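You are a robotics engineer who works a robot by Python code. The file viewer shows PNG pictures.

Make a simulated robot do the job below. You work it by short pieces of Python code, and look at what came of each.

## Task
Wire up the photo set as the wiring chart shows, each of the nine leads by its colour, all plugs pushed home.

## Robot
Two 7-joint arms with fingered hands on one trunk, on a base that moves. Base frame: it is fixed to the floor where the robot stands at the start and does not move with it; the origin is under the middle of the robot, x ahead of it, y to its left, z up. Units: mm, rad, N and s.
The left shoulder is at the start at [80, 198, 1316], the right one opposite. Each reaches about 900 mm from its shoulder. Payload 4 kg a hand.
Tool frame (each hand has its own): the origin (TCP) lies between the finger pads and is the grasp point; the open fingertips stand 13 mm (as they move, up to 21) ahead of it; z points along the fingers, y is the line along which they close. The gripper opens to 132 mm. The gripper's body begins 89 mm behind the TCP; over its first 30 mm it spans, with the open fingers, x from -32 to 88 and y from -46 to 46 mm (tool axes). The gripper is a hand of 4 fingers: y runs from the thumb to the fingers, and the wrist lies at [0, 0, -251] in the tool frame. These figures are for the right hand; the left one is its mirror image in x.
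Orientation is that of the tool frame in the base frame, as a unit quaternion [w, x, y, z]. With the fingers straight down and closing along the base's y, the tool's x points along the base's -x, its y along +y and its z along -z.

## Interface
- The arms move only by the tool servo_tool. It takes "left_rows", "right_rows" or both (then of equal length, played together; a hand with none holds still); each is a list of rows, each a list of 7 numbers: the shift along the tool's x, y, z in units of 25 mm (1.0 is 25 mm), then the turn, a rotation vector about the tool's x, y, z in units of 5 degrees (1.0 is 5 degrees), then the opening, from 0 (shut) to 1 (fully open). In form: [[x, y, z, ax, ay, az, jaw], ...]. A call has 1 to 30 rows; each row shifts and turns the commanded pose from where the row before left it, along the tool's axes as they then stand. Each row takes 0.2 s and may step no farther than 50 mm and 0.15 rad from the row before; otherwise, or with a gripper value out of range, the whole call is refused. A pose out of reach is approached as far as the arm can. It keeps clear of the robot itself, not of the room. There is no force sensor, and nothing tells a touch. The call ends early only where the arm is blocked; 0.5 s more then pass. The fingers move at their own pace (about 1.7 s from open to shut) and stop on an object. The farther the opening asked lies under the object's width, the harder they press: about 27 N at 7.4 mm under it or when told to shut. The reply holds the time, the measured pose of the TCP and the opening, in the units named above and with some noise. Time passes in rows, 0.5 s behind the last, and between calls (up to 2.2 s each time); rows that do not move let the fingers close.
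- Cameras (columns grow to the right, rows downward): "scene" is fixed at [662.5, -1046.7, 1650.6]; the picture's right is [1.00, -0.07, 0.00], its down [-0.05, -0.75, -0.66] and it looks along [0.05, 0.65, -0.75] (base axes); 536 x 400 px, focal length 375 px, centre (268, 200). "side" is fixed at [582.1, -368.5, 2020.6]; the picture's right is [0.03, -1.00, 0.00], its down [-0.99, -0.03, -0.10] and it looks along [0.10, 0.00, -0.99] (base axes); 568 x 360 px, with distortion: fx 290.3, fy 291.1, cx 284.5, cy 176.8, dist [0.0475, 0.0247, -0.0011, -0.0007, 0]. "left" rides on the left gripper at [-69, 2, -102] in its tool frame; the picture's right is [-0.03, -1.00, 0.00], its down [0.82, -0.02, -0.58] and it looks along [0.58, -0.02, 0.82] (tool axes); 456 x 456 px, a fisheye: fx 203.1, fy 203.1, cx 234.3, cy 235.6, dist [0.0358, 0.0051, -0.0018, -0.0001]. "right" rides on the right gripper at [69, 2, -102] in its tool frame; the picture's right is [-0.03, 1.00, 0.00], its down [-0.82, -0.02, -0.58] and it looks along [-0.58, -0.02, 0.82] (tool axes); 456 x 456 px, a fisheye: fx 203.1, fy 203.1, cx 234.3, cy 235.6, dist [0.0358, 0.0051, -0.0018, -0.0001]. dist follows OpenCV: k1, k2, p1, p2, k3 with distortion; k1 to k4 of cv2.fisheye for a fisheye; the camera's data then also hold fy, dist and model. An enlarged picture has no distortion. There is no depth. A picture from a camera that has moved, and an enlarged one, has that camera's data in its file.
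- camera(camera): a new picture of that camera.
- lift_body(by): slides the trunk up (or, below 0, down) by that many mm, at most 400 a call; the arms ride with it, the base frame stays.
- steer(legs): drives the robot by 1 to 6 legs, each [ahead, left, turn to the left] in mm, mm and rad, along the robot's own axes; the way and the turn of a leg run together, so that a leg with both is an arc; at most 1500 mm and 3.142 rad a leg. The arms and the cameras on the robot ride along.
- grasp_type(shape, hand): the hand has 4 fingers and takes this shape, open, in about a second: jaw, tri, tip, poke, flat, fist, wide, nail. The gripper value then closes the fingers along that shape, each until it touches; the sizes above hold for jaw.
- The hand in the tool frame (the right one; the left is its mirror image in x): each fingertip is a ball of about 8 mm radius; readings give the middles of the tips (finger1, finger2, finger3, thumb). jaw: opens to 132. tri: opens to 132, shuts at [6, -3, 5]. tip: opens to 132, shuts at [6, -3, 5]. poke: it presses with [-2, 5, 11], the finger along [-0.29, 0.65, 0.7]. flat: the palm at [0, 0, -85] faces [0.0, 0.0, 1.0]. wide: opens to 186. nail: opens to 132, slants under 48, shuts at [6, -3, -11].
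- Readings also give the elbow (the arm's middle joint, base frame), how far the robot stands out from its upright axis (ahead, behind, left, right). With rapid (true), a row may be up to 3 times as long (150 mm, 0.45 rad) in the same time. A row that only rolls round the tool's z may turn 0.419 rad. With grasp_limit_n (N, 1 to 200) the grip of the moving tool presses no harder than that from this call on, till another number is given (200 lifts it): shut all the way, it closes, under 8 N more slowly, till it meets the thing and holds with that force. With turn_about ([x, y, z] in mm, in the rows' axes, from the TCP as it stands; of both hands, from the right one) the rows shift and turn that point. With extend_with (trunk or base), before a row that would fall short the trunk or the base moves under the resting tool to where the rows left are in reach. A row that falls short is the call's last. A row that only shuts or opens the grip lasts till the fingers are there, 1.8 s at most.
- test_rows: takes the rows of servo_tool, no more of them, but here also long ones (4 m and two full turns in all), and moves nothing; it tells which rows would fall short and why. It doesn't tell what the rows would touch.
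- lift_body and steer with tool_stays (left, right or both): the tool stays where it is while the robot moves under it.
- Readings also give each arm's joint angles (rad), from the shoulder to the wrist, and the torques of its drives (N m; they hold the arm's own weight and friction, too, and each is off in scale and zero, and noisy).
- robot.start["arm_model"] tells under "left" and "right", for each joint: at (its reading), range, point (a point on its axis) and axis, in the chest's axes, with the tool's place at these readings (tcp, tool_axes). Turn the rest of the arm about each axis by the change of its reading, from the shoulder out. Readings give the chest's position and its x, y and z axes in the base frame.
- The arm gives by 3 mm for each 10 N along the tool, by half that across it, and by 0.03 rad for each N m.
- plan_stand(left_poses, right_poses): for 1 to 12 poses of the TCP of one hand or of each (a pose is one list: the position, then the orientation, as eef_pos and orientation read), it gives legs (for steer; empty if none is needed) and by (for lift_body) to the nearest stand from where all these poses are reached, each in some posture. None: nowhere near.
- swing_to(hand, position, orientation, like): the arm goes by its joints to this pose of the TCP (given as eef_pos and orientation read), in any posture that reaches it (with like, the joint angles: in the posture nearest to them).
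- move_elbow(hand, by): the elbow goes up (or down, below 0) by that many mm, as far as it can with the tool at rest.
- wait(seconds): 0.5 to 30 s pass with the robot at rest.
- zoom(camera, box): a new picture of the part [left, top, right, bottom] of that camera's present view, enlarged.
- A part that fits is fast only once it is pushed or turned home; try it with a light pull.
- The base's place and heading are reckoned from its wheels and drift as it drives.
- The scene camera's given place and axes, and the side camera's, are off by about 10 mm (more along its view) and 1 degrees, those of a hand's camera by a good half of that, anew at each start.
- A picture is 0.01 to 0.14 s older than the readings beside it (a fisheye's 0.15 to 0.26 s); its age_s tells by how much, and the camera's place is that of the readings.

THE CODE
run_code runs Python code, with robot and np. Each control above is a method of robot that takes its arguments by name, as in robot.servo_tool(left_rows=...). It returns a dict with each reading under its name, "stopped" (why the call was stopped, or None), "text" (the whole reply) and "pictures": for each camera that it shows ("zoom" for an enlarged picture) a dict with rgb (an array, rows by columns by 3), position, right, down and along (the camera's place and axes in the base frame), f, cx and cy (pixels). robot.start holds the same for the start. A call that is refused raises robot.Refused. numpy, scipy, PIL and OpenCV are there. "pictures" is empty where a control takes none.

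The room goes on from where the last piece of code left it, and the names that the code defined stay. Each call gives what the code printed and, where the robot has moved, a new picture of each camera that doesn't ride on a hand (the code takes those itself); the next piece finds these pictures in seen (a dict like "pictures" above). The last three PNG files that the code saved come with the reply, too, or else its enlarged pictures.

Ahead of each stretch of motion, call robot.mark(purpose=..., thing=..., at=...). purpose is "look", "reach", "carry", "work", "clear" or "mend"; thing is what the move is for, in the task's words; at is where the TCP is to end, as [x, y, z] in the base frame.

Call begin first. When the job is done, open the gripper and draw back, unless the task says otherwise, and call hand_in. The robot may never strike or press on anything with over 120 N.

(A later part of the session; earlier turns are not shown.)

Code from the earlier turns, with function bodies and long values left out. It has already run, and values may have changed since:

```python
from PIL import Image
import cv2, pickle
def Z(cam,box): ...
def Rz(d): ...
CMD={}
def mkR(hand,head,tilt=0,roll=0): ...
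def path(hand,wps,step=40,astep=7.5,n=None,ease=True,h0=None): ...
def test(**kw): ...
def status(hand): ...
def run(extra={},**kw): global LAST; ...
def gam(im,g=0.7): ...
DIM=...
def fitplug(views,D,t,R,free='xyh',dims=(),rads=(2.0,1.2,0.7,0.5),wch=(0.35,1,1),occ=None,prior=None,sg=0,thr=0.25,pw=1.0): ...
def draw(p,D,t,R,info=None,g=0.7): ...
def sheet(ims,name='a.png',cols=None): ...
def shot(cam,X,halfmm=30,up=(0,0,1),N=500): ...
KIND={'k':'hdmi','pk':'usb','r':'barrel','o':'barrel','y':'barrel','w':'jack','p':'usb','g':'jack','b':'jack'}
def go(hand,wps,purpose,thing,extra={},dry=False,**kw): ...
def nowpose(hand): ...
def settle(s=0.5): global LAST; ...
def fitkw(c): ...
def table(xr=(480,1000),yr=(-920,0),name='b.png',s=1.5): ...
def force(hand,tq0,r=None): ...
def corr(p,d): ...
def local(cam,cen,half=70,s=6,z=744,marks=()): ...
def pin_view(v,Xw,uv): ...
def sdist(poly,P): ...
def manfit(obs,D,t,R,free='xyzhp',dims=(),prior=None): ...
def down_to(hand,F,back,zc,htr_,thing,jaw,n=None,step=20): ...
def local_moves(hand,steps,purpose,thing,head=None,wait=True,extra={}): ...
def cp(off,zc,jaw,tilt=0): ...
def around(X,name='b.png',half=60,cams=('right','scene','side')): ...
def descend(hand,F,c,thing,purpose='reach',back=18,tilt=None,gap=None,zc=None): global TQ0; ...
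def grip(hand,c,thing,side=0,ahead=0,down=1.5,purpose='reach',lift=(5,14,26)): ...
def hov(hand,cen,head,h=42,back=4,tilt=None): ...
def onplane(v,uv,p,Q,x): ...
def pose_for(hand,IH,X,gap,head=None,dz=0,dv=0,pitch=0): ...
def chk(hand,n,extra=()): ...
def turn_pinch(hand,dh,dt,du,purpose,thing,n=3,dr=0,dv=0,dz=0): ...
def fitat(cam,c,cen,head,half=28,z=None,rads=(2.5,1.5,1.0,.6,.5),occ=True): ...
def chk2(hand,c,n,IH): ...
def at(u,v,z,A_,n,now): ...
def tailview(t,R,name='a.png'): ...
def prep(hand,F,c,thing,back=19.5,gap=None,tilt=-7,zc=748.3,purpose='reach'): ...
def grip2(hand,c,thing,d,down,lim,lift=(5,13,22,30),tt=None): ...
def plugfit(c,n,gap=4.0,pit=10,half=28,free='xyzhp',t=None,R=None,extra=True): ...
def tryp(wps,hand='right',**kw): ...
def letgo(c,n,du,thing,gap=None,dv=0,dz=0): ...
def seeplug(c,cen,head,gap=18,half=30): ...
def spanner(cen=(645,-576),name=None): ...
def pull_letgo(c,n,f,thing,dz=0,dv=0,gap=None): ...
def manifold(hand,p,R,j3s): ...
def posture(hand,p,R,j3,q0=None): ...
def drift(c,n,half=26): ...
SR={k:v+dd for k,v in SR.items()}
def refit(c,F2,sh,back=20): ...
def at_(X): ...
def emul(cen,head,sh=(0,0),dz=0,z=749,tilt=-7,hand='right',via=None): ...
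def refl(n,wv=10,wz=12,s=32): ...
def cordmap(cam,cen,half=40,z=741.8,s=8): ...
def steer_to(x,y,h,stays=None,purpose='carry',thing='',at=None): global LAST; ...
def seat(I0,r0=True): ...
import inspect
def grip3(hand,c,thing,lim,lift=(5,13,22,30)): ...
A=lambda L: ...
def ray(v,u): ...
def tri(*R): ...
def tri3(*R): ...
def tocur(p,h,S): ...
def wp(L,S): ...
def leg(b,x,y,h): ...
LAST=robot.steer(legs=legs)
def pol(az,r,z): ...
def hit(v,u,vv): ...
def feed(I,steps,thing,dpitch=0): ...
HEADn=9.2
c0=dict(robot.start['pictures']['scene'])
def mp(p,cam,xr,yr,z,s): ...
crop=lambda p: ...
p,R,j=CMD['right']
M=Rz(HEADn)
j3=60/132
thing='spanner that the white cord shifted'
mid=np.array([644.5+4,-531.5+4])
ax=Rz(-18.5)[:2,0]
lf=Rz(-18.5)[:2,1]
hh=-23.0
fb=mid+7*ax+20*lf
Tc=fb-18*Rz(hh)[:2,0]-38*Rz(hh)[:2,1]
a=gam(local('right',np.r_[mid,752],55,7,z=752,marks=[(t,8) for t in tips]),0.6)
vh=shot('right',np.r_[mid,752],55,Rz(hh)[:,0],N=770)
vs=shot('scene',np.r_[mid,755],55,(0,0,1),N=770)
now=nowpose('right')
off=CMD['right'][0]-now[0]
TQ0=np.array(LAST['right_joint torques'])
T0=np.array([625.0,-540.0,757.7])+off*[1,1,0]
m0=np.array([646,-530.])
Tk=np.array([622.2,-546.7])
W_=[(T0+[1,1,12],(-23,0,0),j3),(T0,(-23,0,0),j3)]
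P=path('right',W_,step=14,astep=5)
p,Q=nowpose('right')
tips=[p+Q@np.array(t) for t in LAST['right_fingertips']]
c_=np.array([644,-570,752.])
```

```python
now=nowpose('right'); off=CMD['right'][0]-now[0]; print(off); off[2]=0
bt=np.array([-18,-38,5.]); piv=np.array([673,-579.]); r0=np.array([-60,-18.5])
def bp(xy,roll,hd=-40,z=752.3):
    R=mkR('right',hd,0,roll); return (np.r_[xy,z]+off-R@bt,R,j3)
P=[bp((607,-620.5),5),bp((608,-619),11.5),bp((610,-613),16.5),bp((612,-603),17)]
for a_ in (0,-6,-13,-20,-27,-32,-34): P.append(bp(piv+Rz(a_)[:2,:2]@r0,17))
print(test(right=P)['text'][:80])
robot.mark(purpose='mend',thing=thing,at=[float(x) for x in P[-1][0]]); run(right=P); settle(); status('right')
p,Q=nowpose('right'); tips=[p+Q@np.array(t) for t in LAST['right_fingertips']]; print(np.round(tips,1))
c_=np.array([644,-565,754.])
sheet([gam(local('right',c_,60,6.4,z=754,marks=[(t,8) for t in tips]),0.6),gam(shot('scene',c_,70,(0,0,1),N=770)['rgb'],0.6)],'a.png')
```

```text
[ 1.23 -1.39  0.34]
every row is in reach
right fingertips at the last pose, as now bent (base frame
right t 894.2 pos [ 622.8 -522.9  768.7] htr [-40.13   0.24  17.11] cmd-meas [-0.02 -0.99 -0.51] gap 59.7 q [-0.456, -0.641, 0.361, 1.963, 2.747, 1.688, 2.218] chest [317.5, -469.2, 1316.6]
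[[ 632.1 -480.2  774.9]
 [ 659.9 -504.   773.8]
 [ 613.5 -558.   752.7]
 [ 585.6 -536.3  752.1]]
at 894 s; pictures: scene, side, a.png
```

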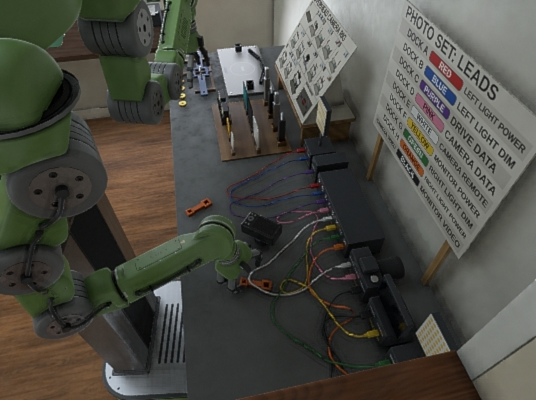

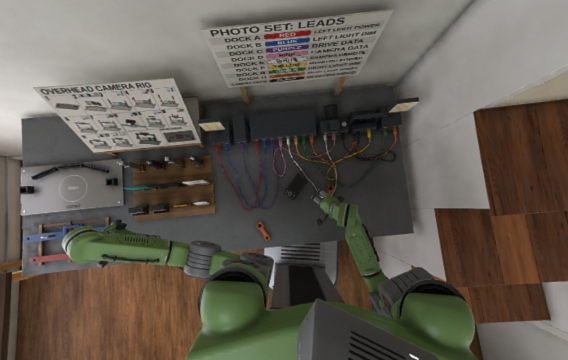

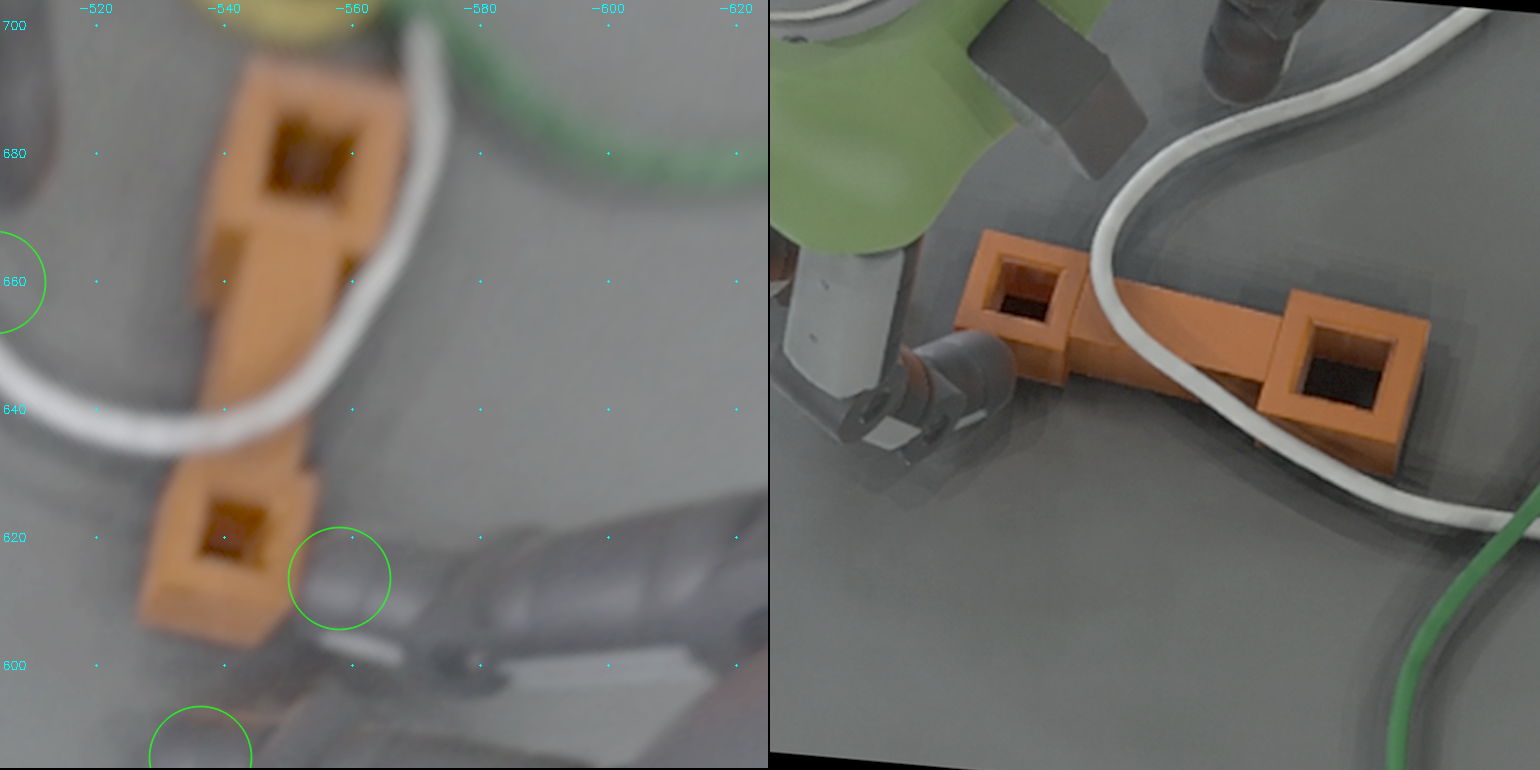

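```python
now=nowpose('right'); off=CMD['right'][0]-now[0]; off[2]=0
piv=np.array([678,-552.]); r0=np.array([-64.5,-6.])
P=[bp(piv+Rz(a_)[:2,:2]@r0+[1.0*k/4,0],17) for k,a_ in enumerate((-3,-8.5,-14,-18,-20))]
print(test(right=P)['text'][:80])
robot.mark(purpose='mend',thing=thing,at=[float(x) for x in P[-1][0]]); run(right=P); settle(); status('right')
p,Q=nowpose('right'); tips=[p+Q@np.array(t) for t in LAST['right_fingertips']]; print(np.round(tips,1))
c_=np.array([650,-545,754.])
sheet([gam(local('right',c_,60,6.4,z=754,marks=[(t,8) for t in tips]),0.6),gam(shot('scene',c_,70,(0,0,1),N=770)['rgb'],0.6)],'a.png')
```

```text
every row is in reach
right fingertips at the last pose, as now bent (base frame
right t 896.1 pos [ 627.4 -498.2  768.7] htr [-40.13   0.24  17.11] cmd-meas [-1.19 -1.88 -0.51] gap 59.7 q [-0.552, -0.593, 0.363, 1.93, 2.716, 1.695, 2.314] chest [317.6, -469.1, 1316.6]
[[ 635.9 -456.3  775.3]
 [ 663.7 -480.1  774.2]
 [ 616.8 -535.2  752.9]
 [ 589.4 -512.4  752.5]]
at 896 s; pictures: scene, side, a.png
```

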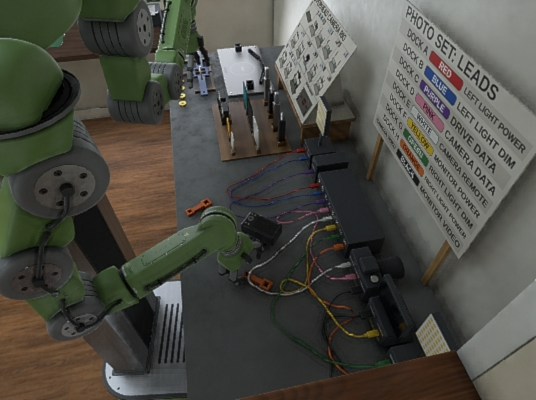

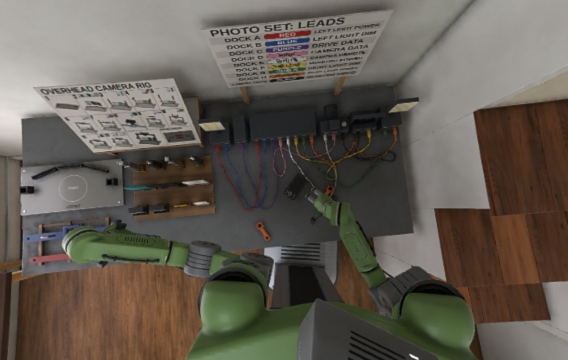

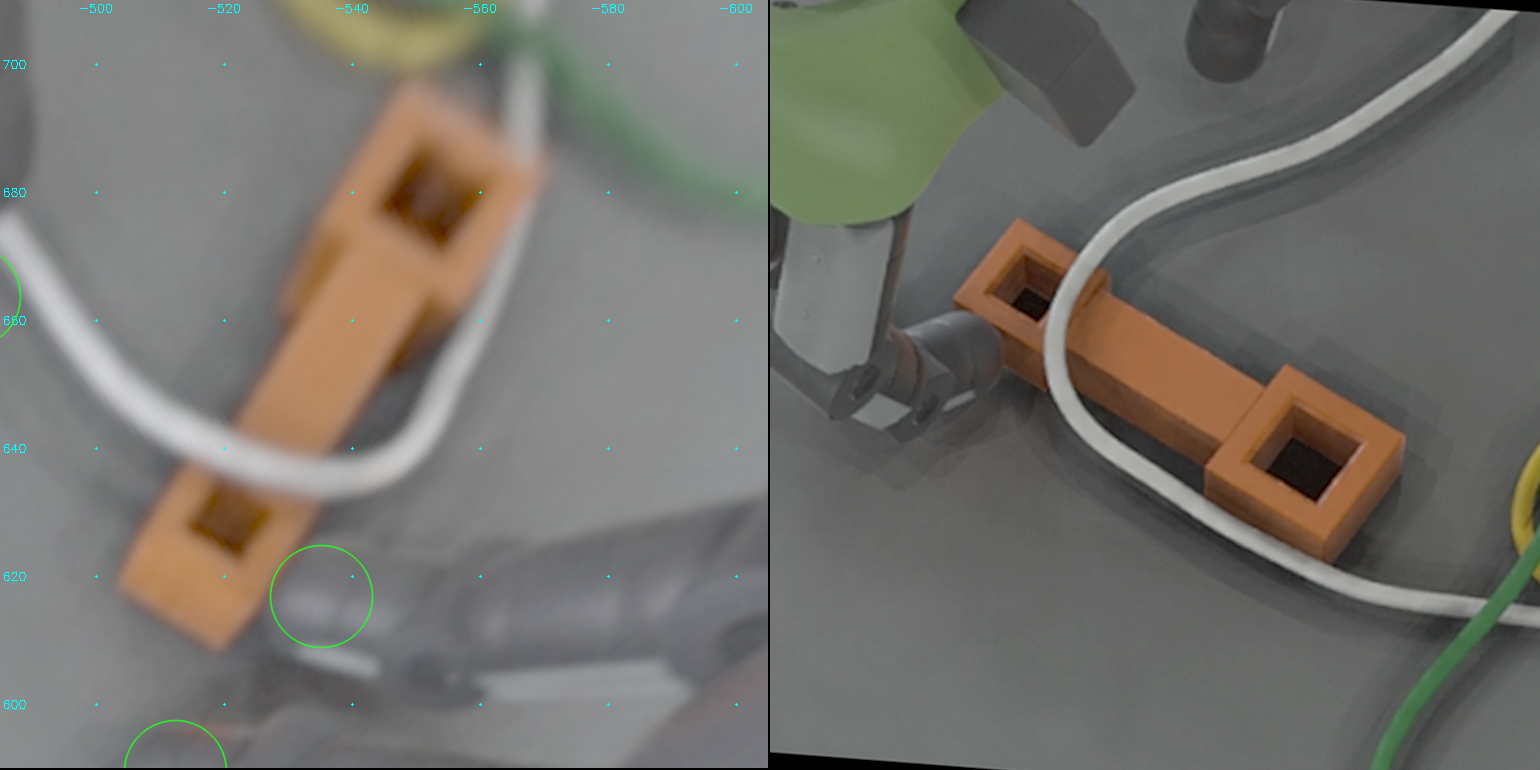

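```python
p,R,j=CMD['right']
wps=A([(p+[-2,-4,2],(-40,0,17),j3),(p+[-4,-8,22],(-40,0,16),j3),(p+[-18,-35,85],(-30,0,9),0.65),((580,-590,925),(-12,0,2),0.9),((572,-610,945),(-5,0,0),1.0)])
print(tryp(wps,step=26,astep=6))
ok=go('right',wps,'clear','job done, hand drawn back',step=26,astep=6); settle(1.0)
im=spanner((650,-545))
s1=robot.camera(camera='side')['pictures']['side']; s1['cam']='side'; c1=robot.camera(camera='scene')['pictures']['scene']; c1['cam']='scene'
Image.fromarray(gam(np.hstack([mp(c0,'scene',(560,740),(-660,-470),755,4),mp(c1,'scene',(560,740),(-660,-470),755,4)]),0.7)).save('a.png')
table(xr=(420,1000),yr=(-920,20),s=1.8)
```

```text
ok n11
right t 898.9 pos [ 573.5 -609.3  945. ] htr [-4.93  0.23  0.01] cmd-meas [-1.5 -0.7  0. ] gap 131.1 q [-0.319, -1.18, 1.264, 1.965, 1.902, 2.798, 0.749] chest [317.5, -469.2, 1316.6]
spanner [ 655.53 -545.93] -32.456392799260286 31025
at 900 s; pictures: scene, side, a.png, b.png
```

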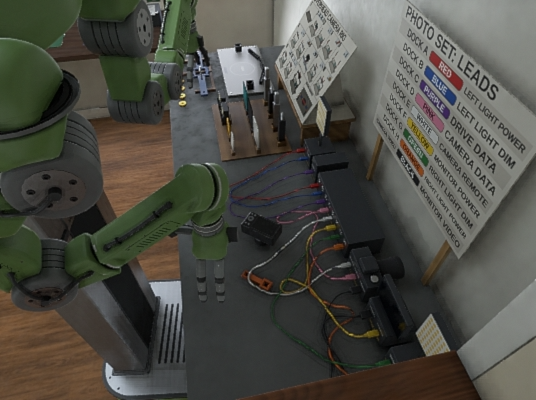

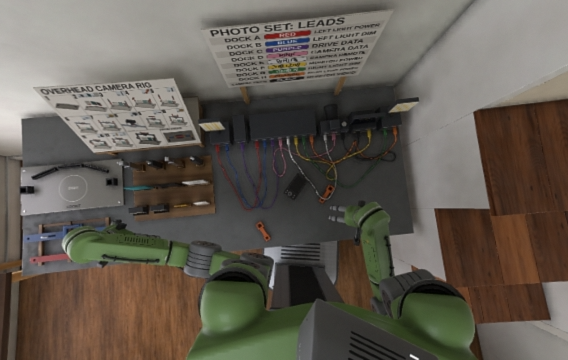

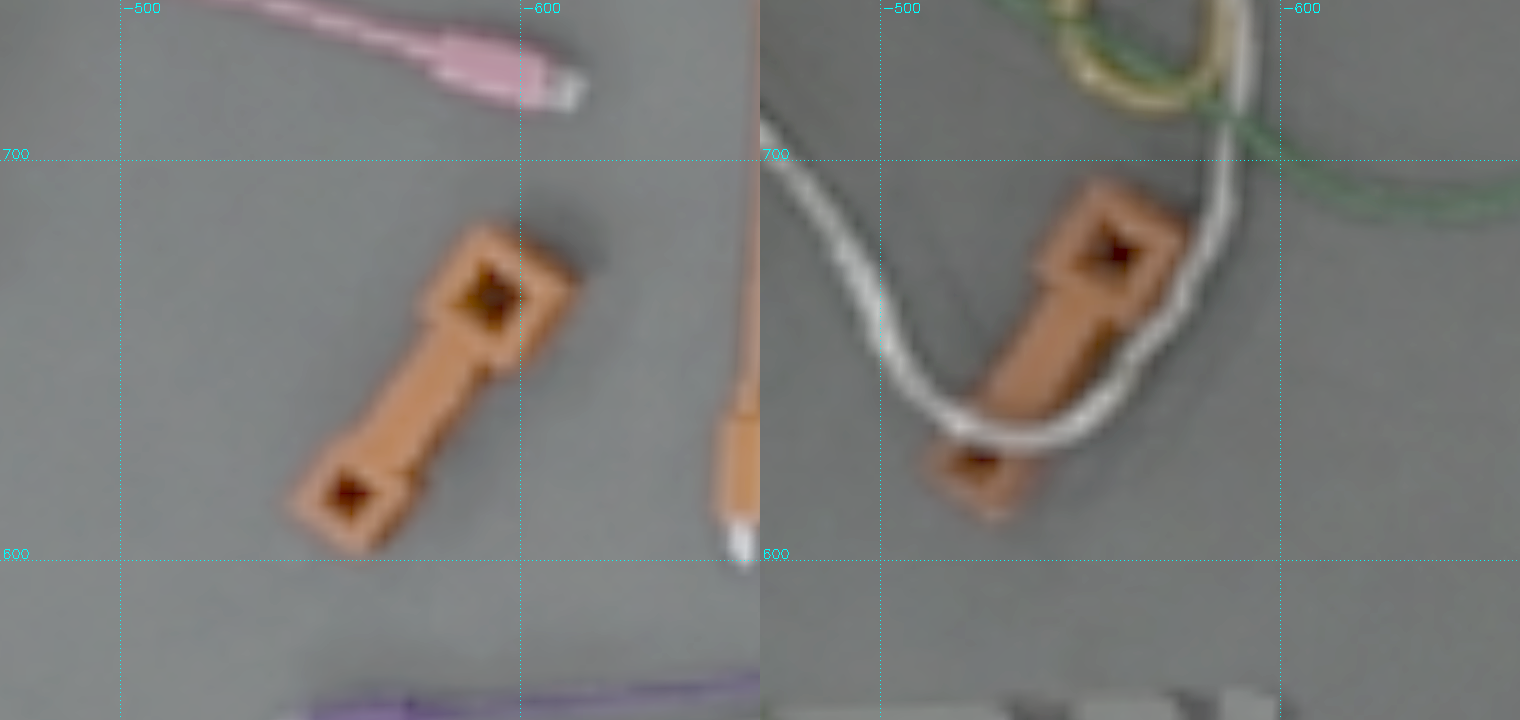

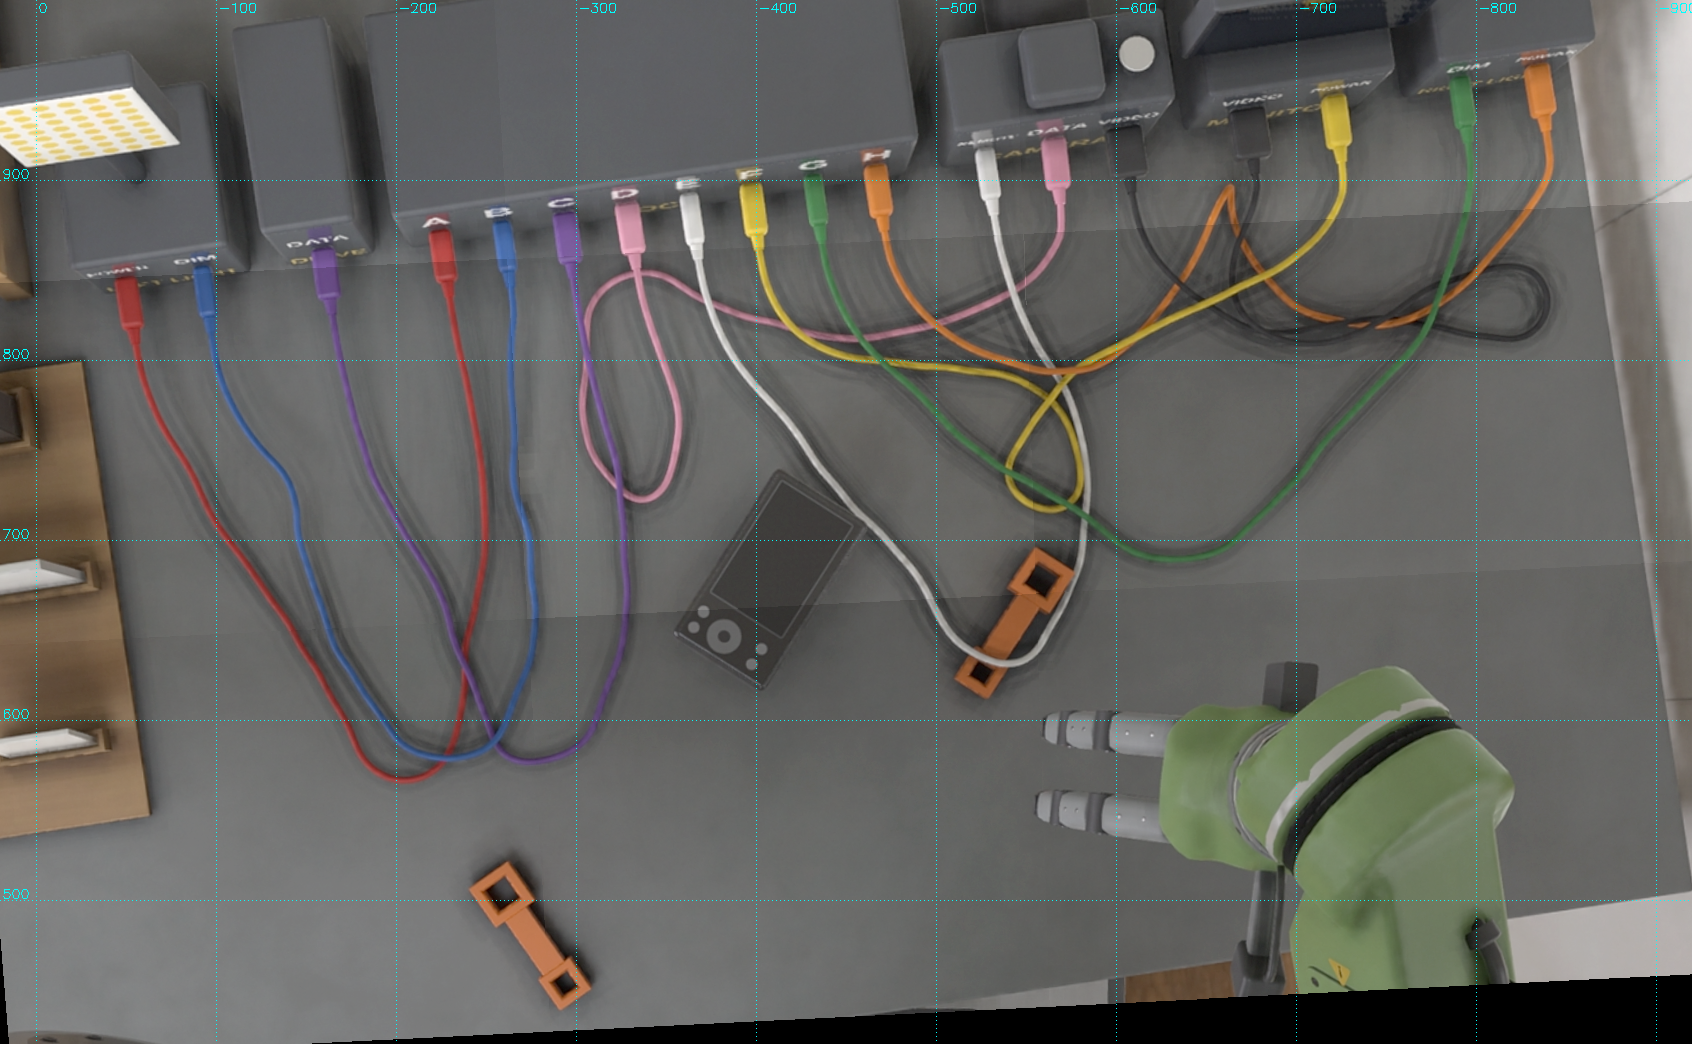

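```python
print(list(SR))
names=['l_pow','l_dim','drive','A','B','C','D','E','F','G','H','cam_rem','cam_data','cam_vid','mon_vid','mon_pow','r_dim','r_pow']
base={n:SR[n]-SR['G']+np.array([894,-431,775.]) for n in names}
ims=[]
for n in names:
    v=shot('scene',base[n]+[-8,0,0],22,(0,0,1),N=330); im=gam(v['rgb'],0.5).copy(); cv2.putText(im,n,(4,20),0,0.7,(0,255,255),2); ims.append(im)
Image.fromarray(np.vstack([np.hstack(ims[i:i+6]) for i in (0,6,12)])).save('a.png')
z=Z('side',[200,5,400,95]); Image.fromarray(gam(cv2.resize(z['rgb'],None,fx=2.5,fy=2.5,interpolation=cv2.INTER_CUBIC),0.8)).save('b.png')
ims=[]
for n in names:
    v=shot('side',base[n]+[-8,0,0],24,(1,0,0),N=330); im=gam(v['rgb'],0.5).copy(); cv2.putText(im,n,(4,20),0,0.7,(0,255,255),2); ims.append(im)
Image.fromarray(np.vstack([np.hstack(ims[i:i+6]) for i in (0,6,12)])).save('c.png')
```

```text
['A', 'B', 'C', 'D', 'E', 'F', 'G', 'H', 'mon_pow', 'r_dim', 'r_pow', 'cam_vid', 'cam_data', 'cam_rem', 'mon_vid', 'l_pow', 'l_dim', 'drive']
at 900 s; pictures: a.png, b.png, c.png
```

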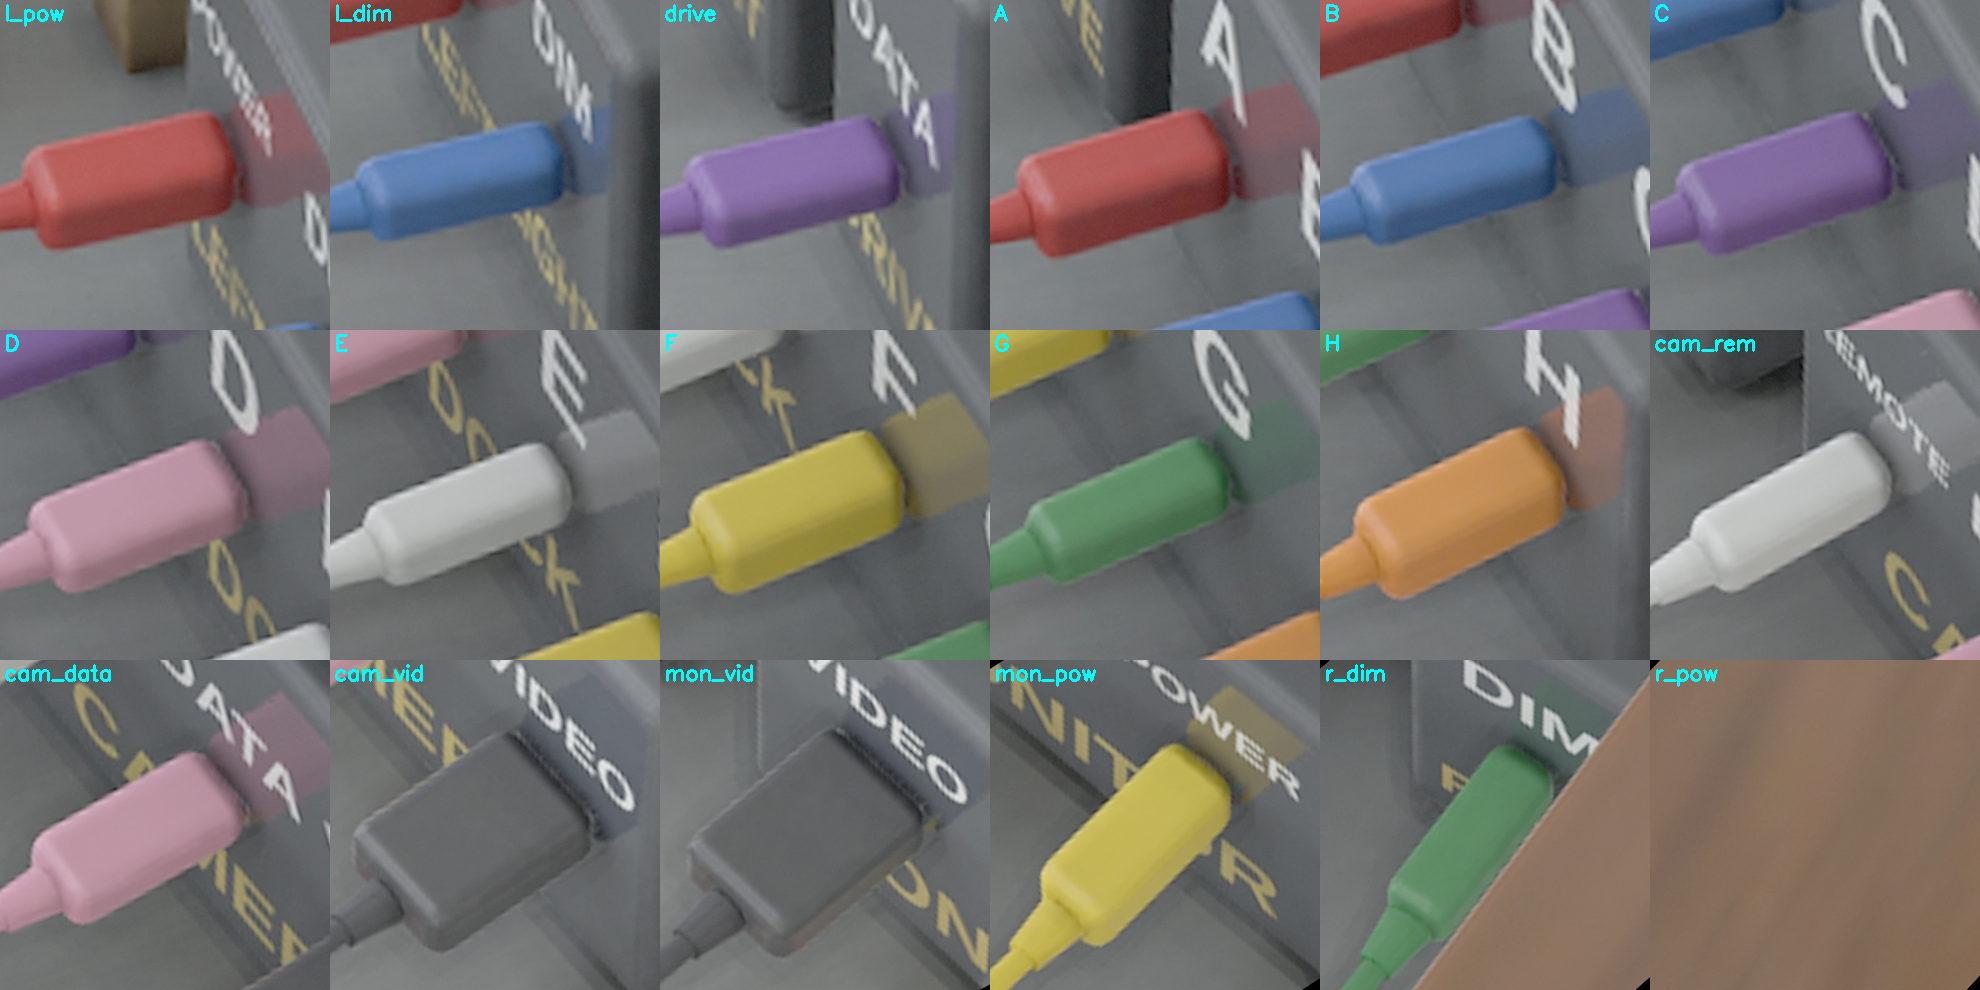

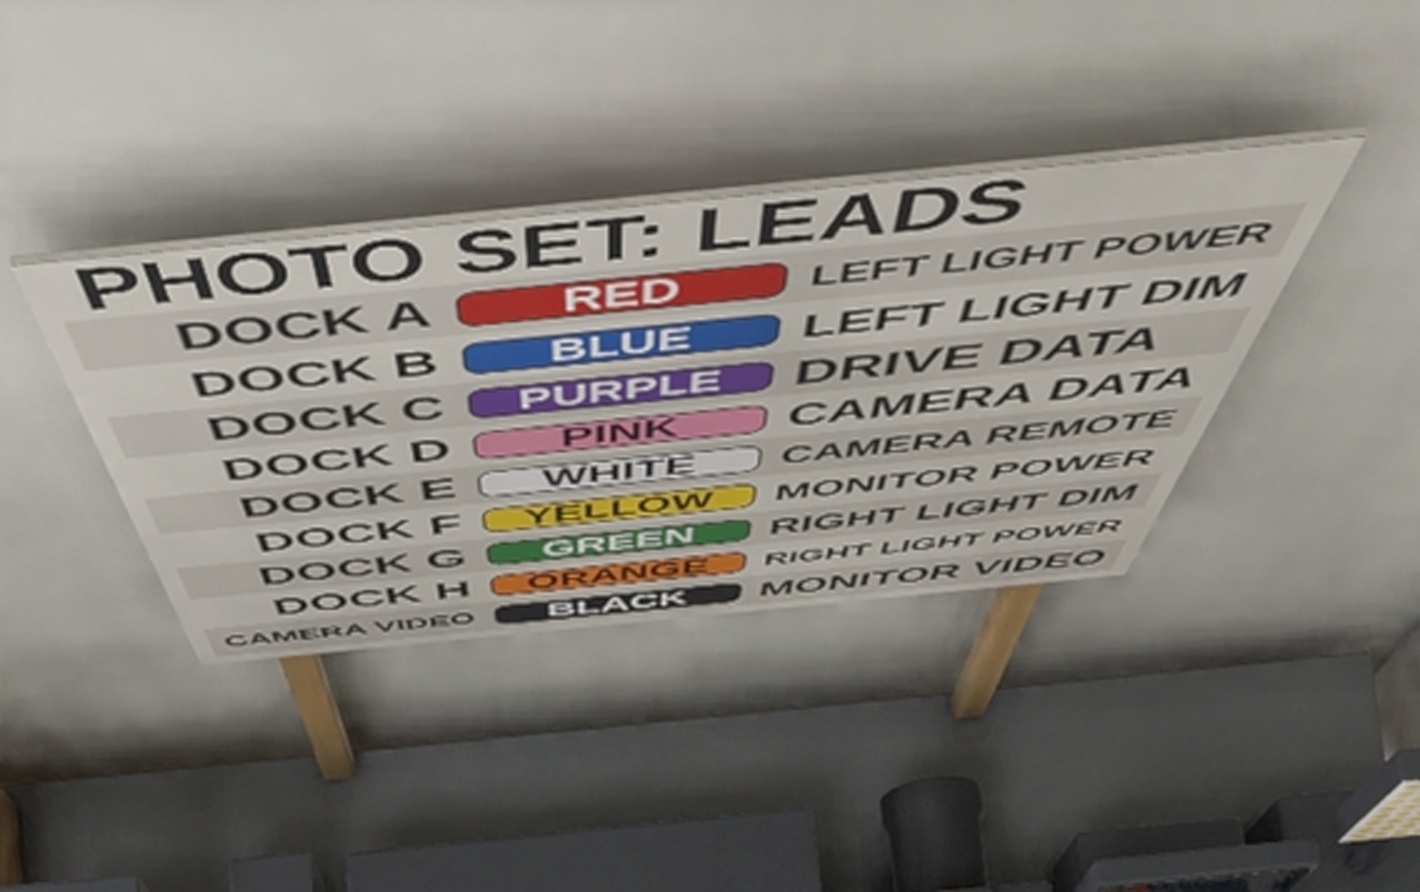

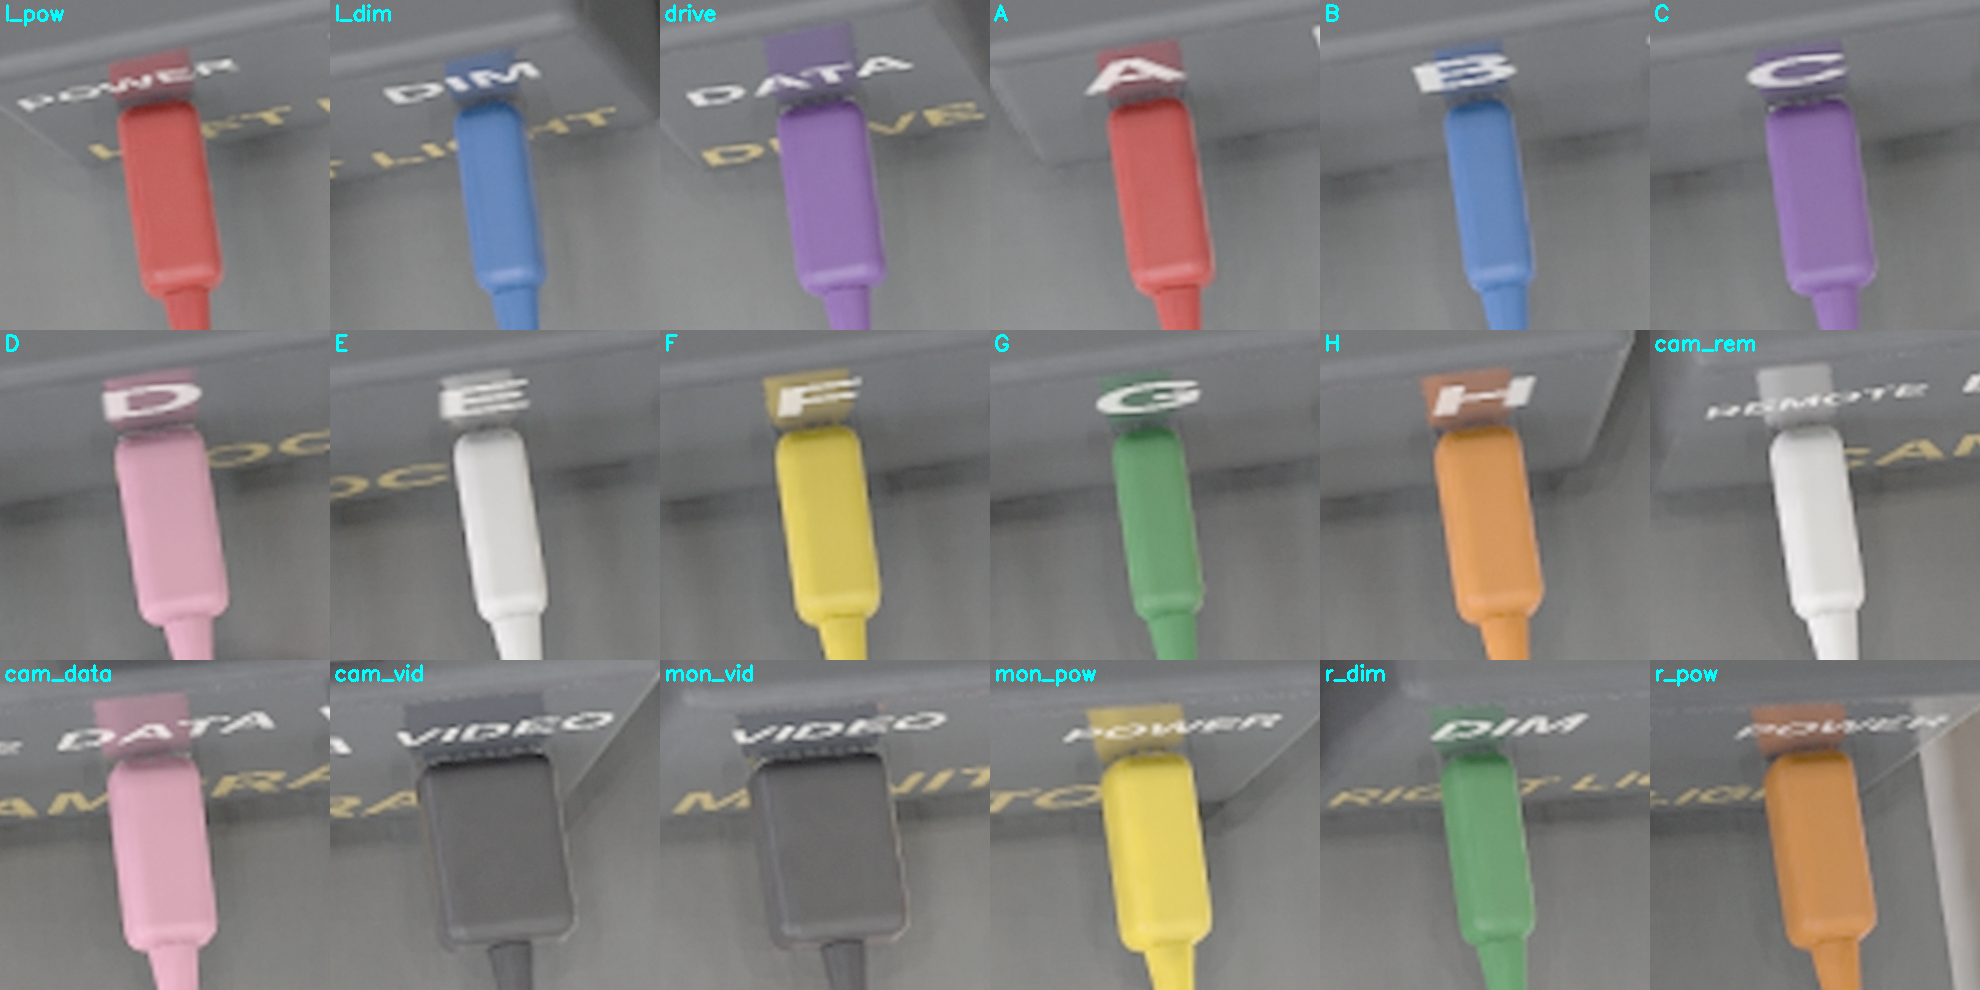

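```python
col=dict(l_pow='r',l_dim='b',drive='p',A='r',B='b',C='p',D='i',E='w',F='y',G='g',H='o',cam_rem='w',cam_data='i',cam_vid='k',mon_vid='k',mon_pow='y',r_dim='g',r_pow='o')
print(KIND)
pk=[k for k in KIND if k not in 'rbpwygok']; print(pk)
res=[]
for n in names:
    c=col[n] if col[n] in KIND else pk[0]; D=DIM[KIND[c]]; R=Rz(8.45); t=base[n].copy()
    v=shot('side',t+R@[-14,0,0],26,(1,0,0),N=520)
    t,R,_,inf=fitplug([v],D,t,R,'xy',rads=(3,2,1.2,.8,.5),**fitkw(c)); res.append(t@Rz(8.45)); 
res=np.array(res); co=np.polyfit(res[:,1],res[:,0],1)
for n,r in zip(names,res): print(n,round(r[0]-np.polyval(co,r[1]),2),end='; ')
crop=lambda p:cv2.resize(p['rgb'][30:300,160:420],None,fx=3.6,fy=3.6,interpolation=cv2.INTER_CUBIC)
Image.fromarray(gam(np.hstack([crop(c0),crop(c1)]),0.7)).save('a.png')
```

```text
{'k': 'hdmi', 'pk': 'usb', 'r': 'barrel', 'o': 'barrel', 'y': 'barrel', 'w': 'jack', 'p': 'usb', 'g': 'jack', 'b': 'jack'}
['pk']
l_pow -0.39; l_dim -0.14; drive 0.09; A -0.04; B 0.18; C 0.23; D 0.36; E 0.33; F 0.37; G 0.47; H 0.49; cam_rem 0.74; cam_data 0.64; cam_vid -3.29; mon_vid -3.08; mon_pow 0.81; r_dim 1.11; r_pow 1.12;
at 900 s; pictures: a.png
```

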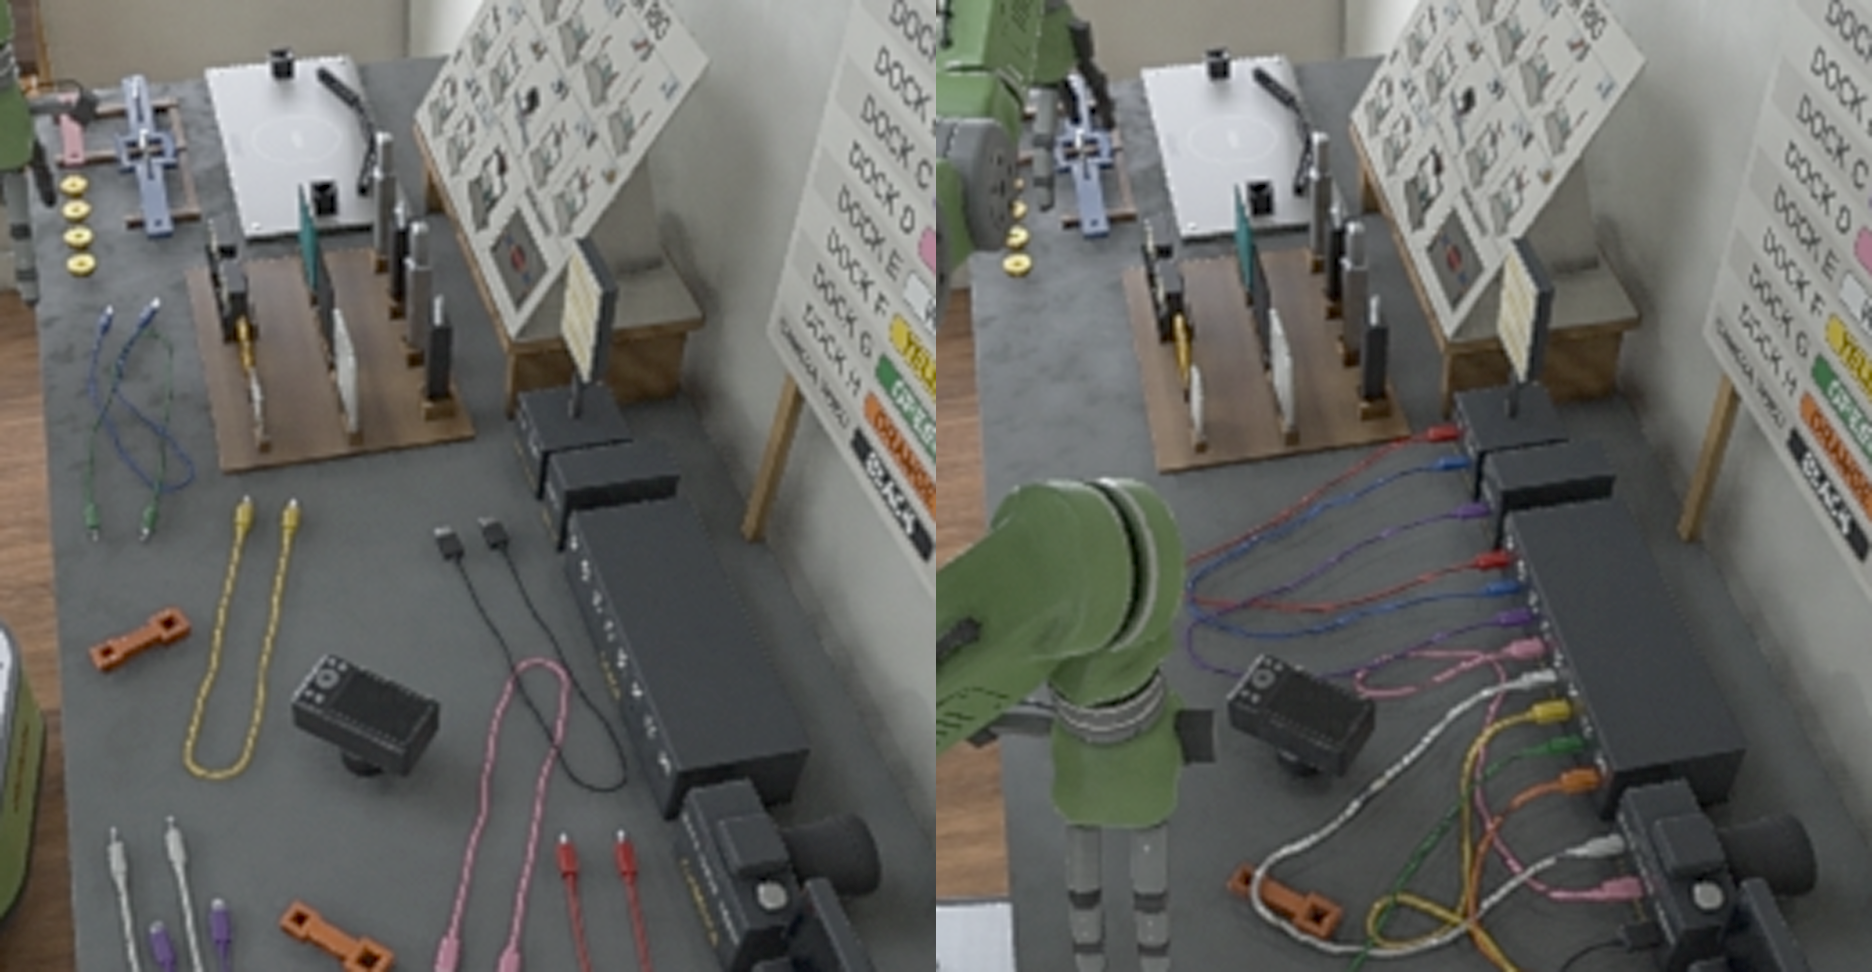

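```python
ok_=[i for i,n in enumerate(names) if 'vid' not in n]; co=np.polyfit(res[ok_,1],res[ok_,0],1); print((res[ok_,0]-np.polyval(co,res[ok_,1])).round(2))
ims=[]; ims2=[]
for n in ('cam_vid','mon_vid'):
    i=names.index(n); D=DIM['hdmi']; R=Rz(8.45); u=res[i].copy(); u[0]=np.polyval(co,u[1]); t0=R@u
    v=shot('side',t0+R@[-14,0,0],24,(1,0,0),N=640)
    t,R_,_,inf=fitplug([v],D,t0,R,'xy',rads=(1.2,.8,.5),wch=(1,.5,.5),sg=0); print(n,'side',((t-t0)@R).round(2),inf['rms'])
    ims.append(draw(v,D,t0,R,inf,0.45))
    w=shot('scene',t0+R@[-6,0,0],20,(0,0,1),N=640); ims2.append(gam(w['rgb'],0.4))
sheet(ims,'a.png'); sheet(ims2,'b.png')
```

```text
[-0.16  0.01  0.12 -0.12  0.04  0.03  0.09  0.01 -0.01  0.03 -0.01  0.13 -0.04 -0.14  0.04 -0.03]
cam_vid side [ 0.29 -0.06  0.  ] 0.1232846164381691
mon_vid side [-0.24 -0.12  0.  ] 0.12455103854894321
at 900 s; pictures: a.png, b.png
```

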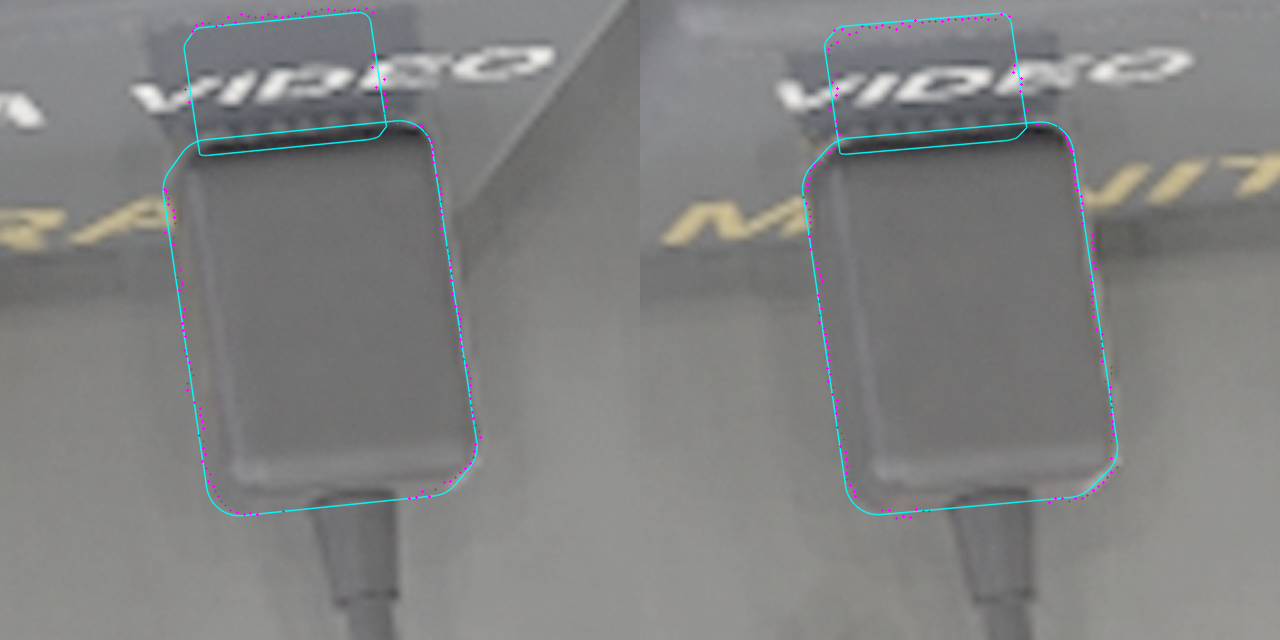

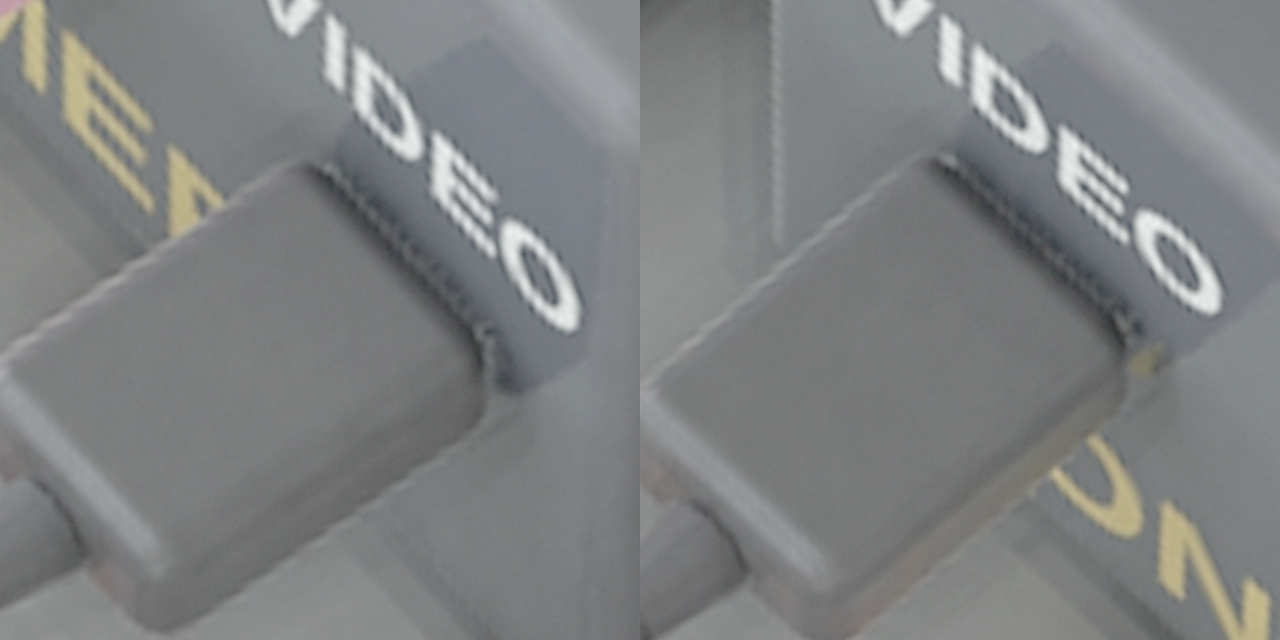

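Request:
hand_in()

```text
Handed in.
```

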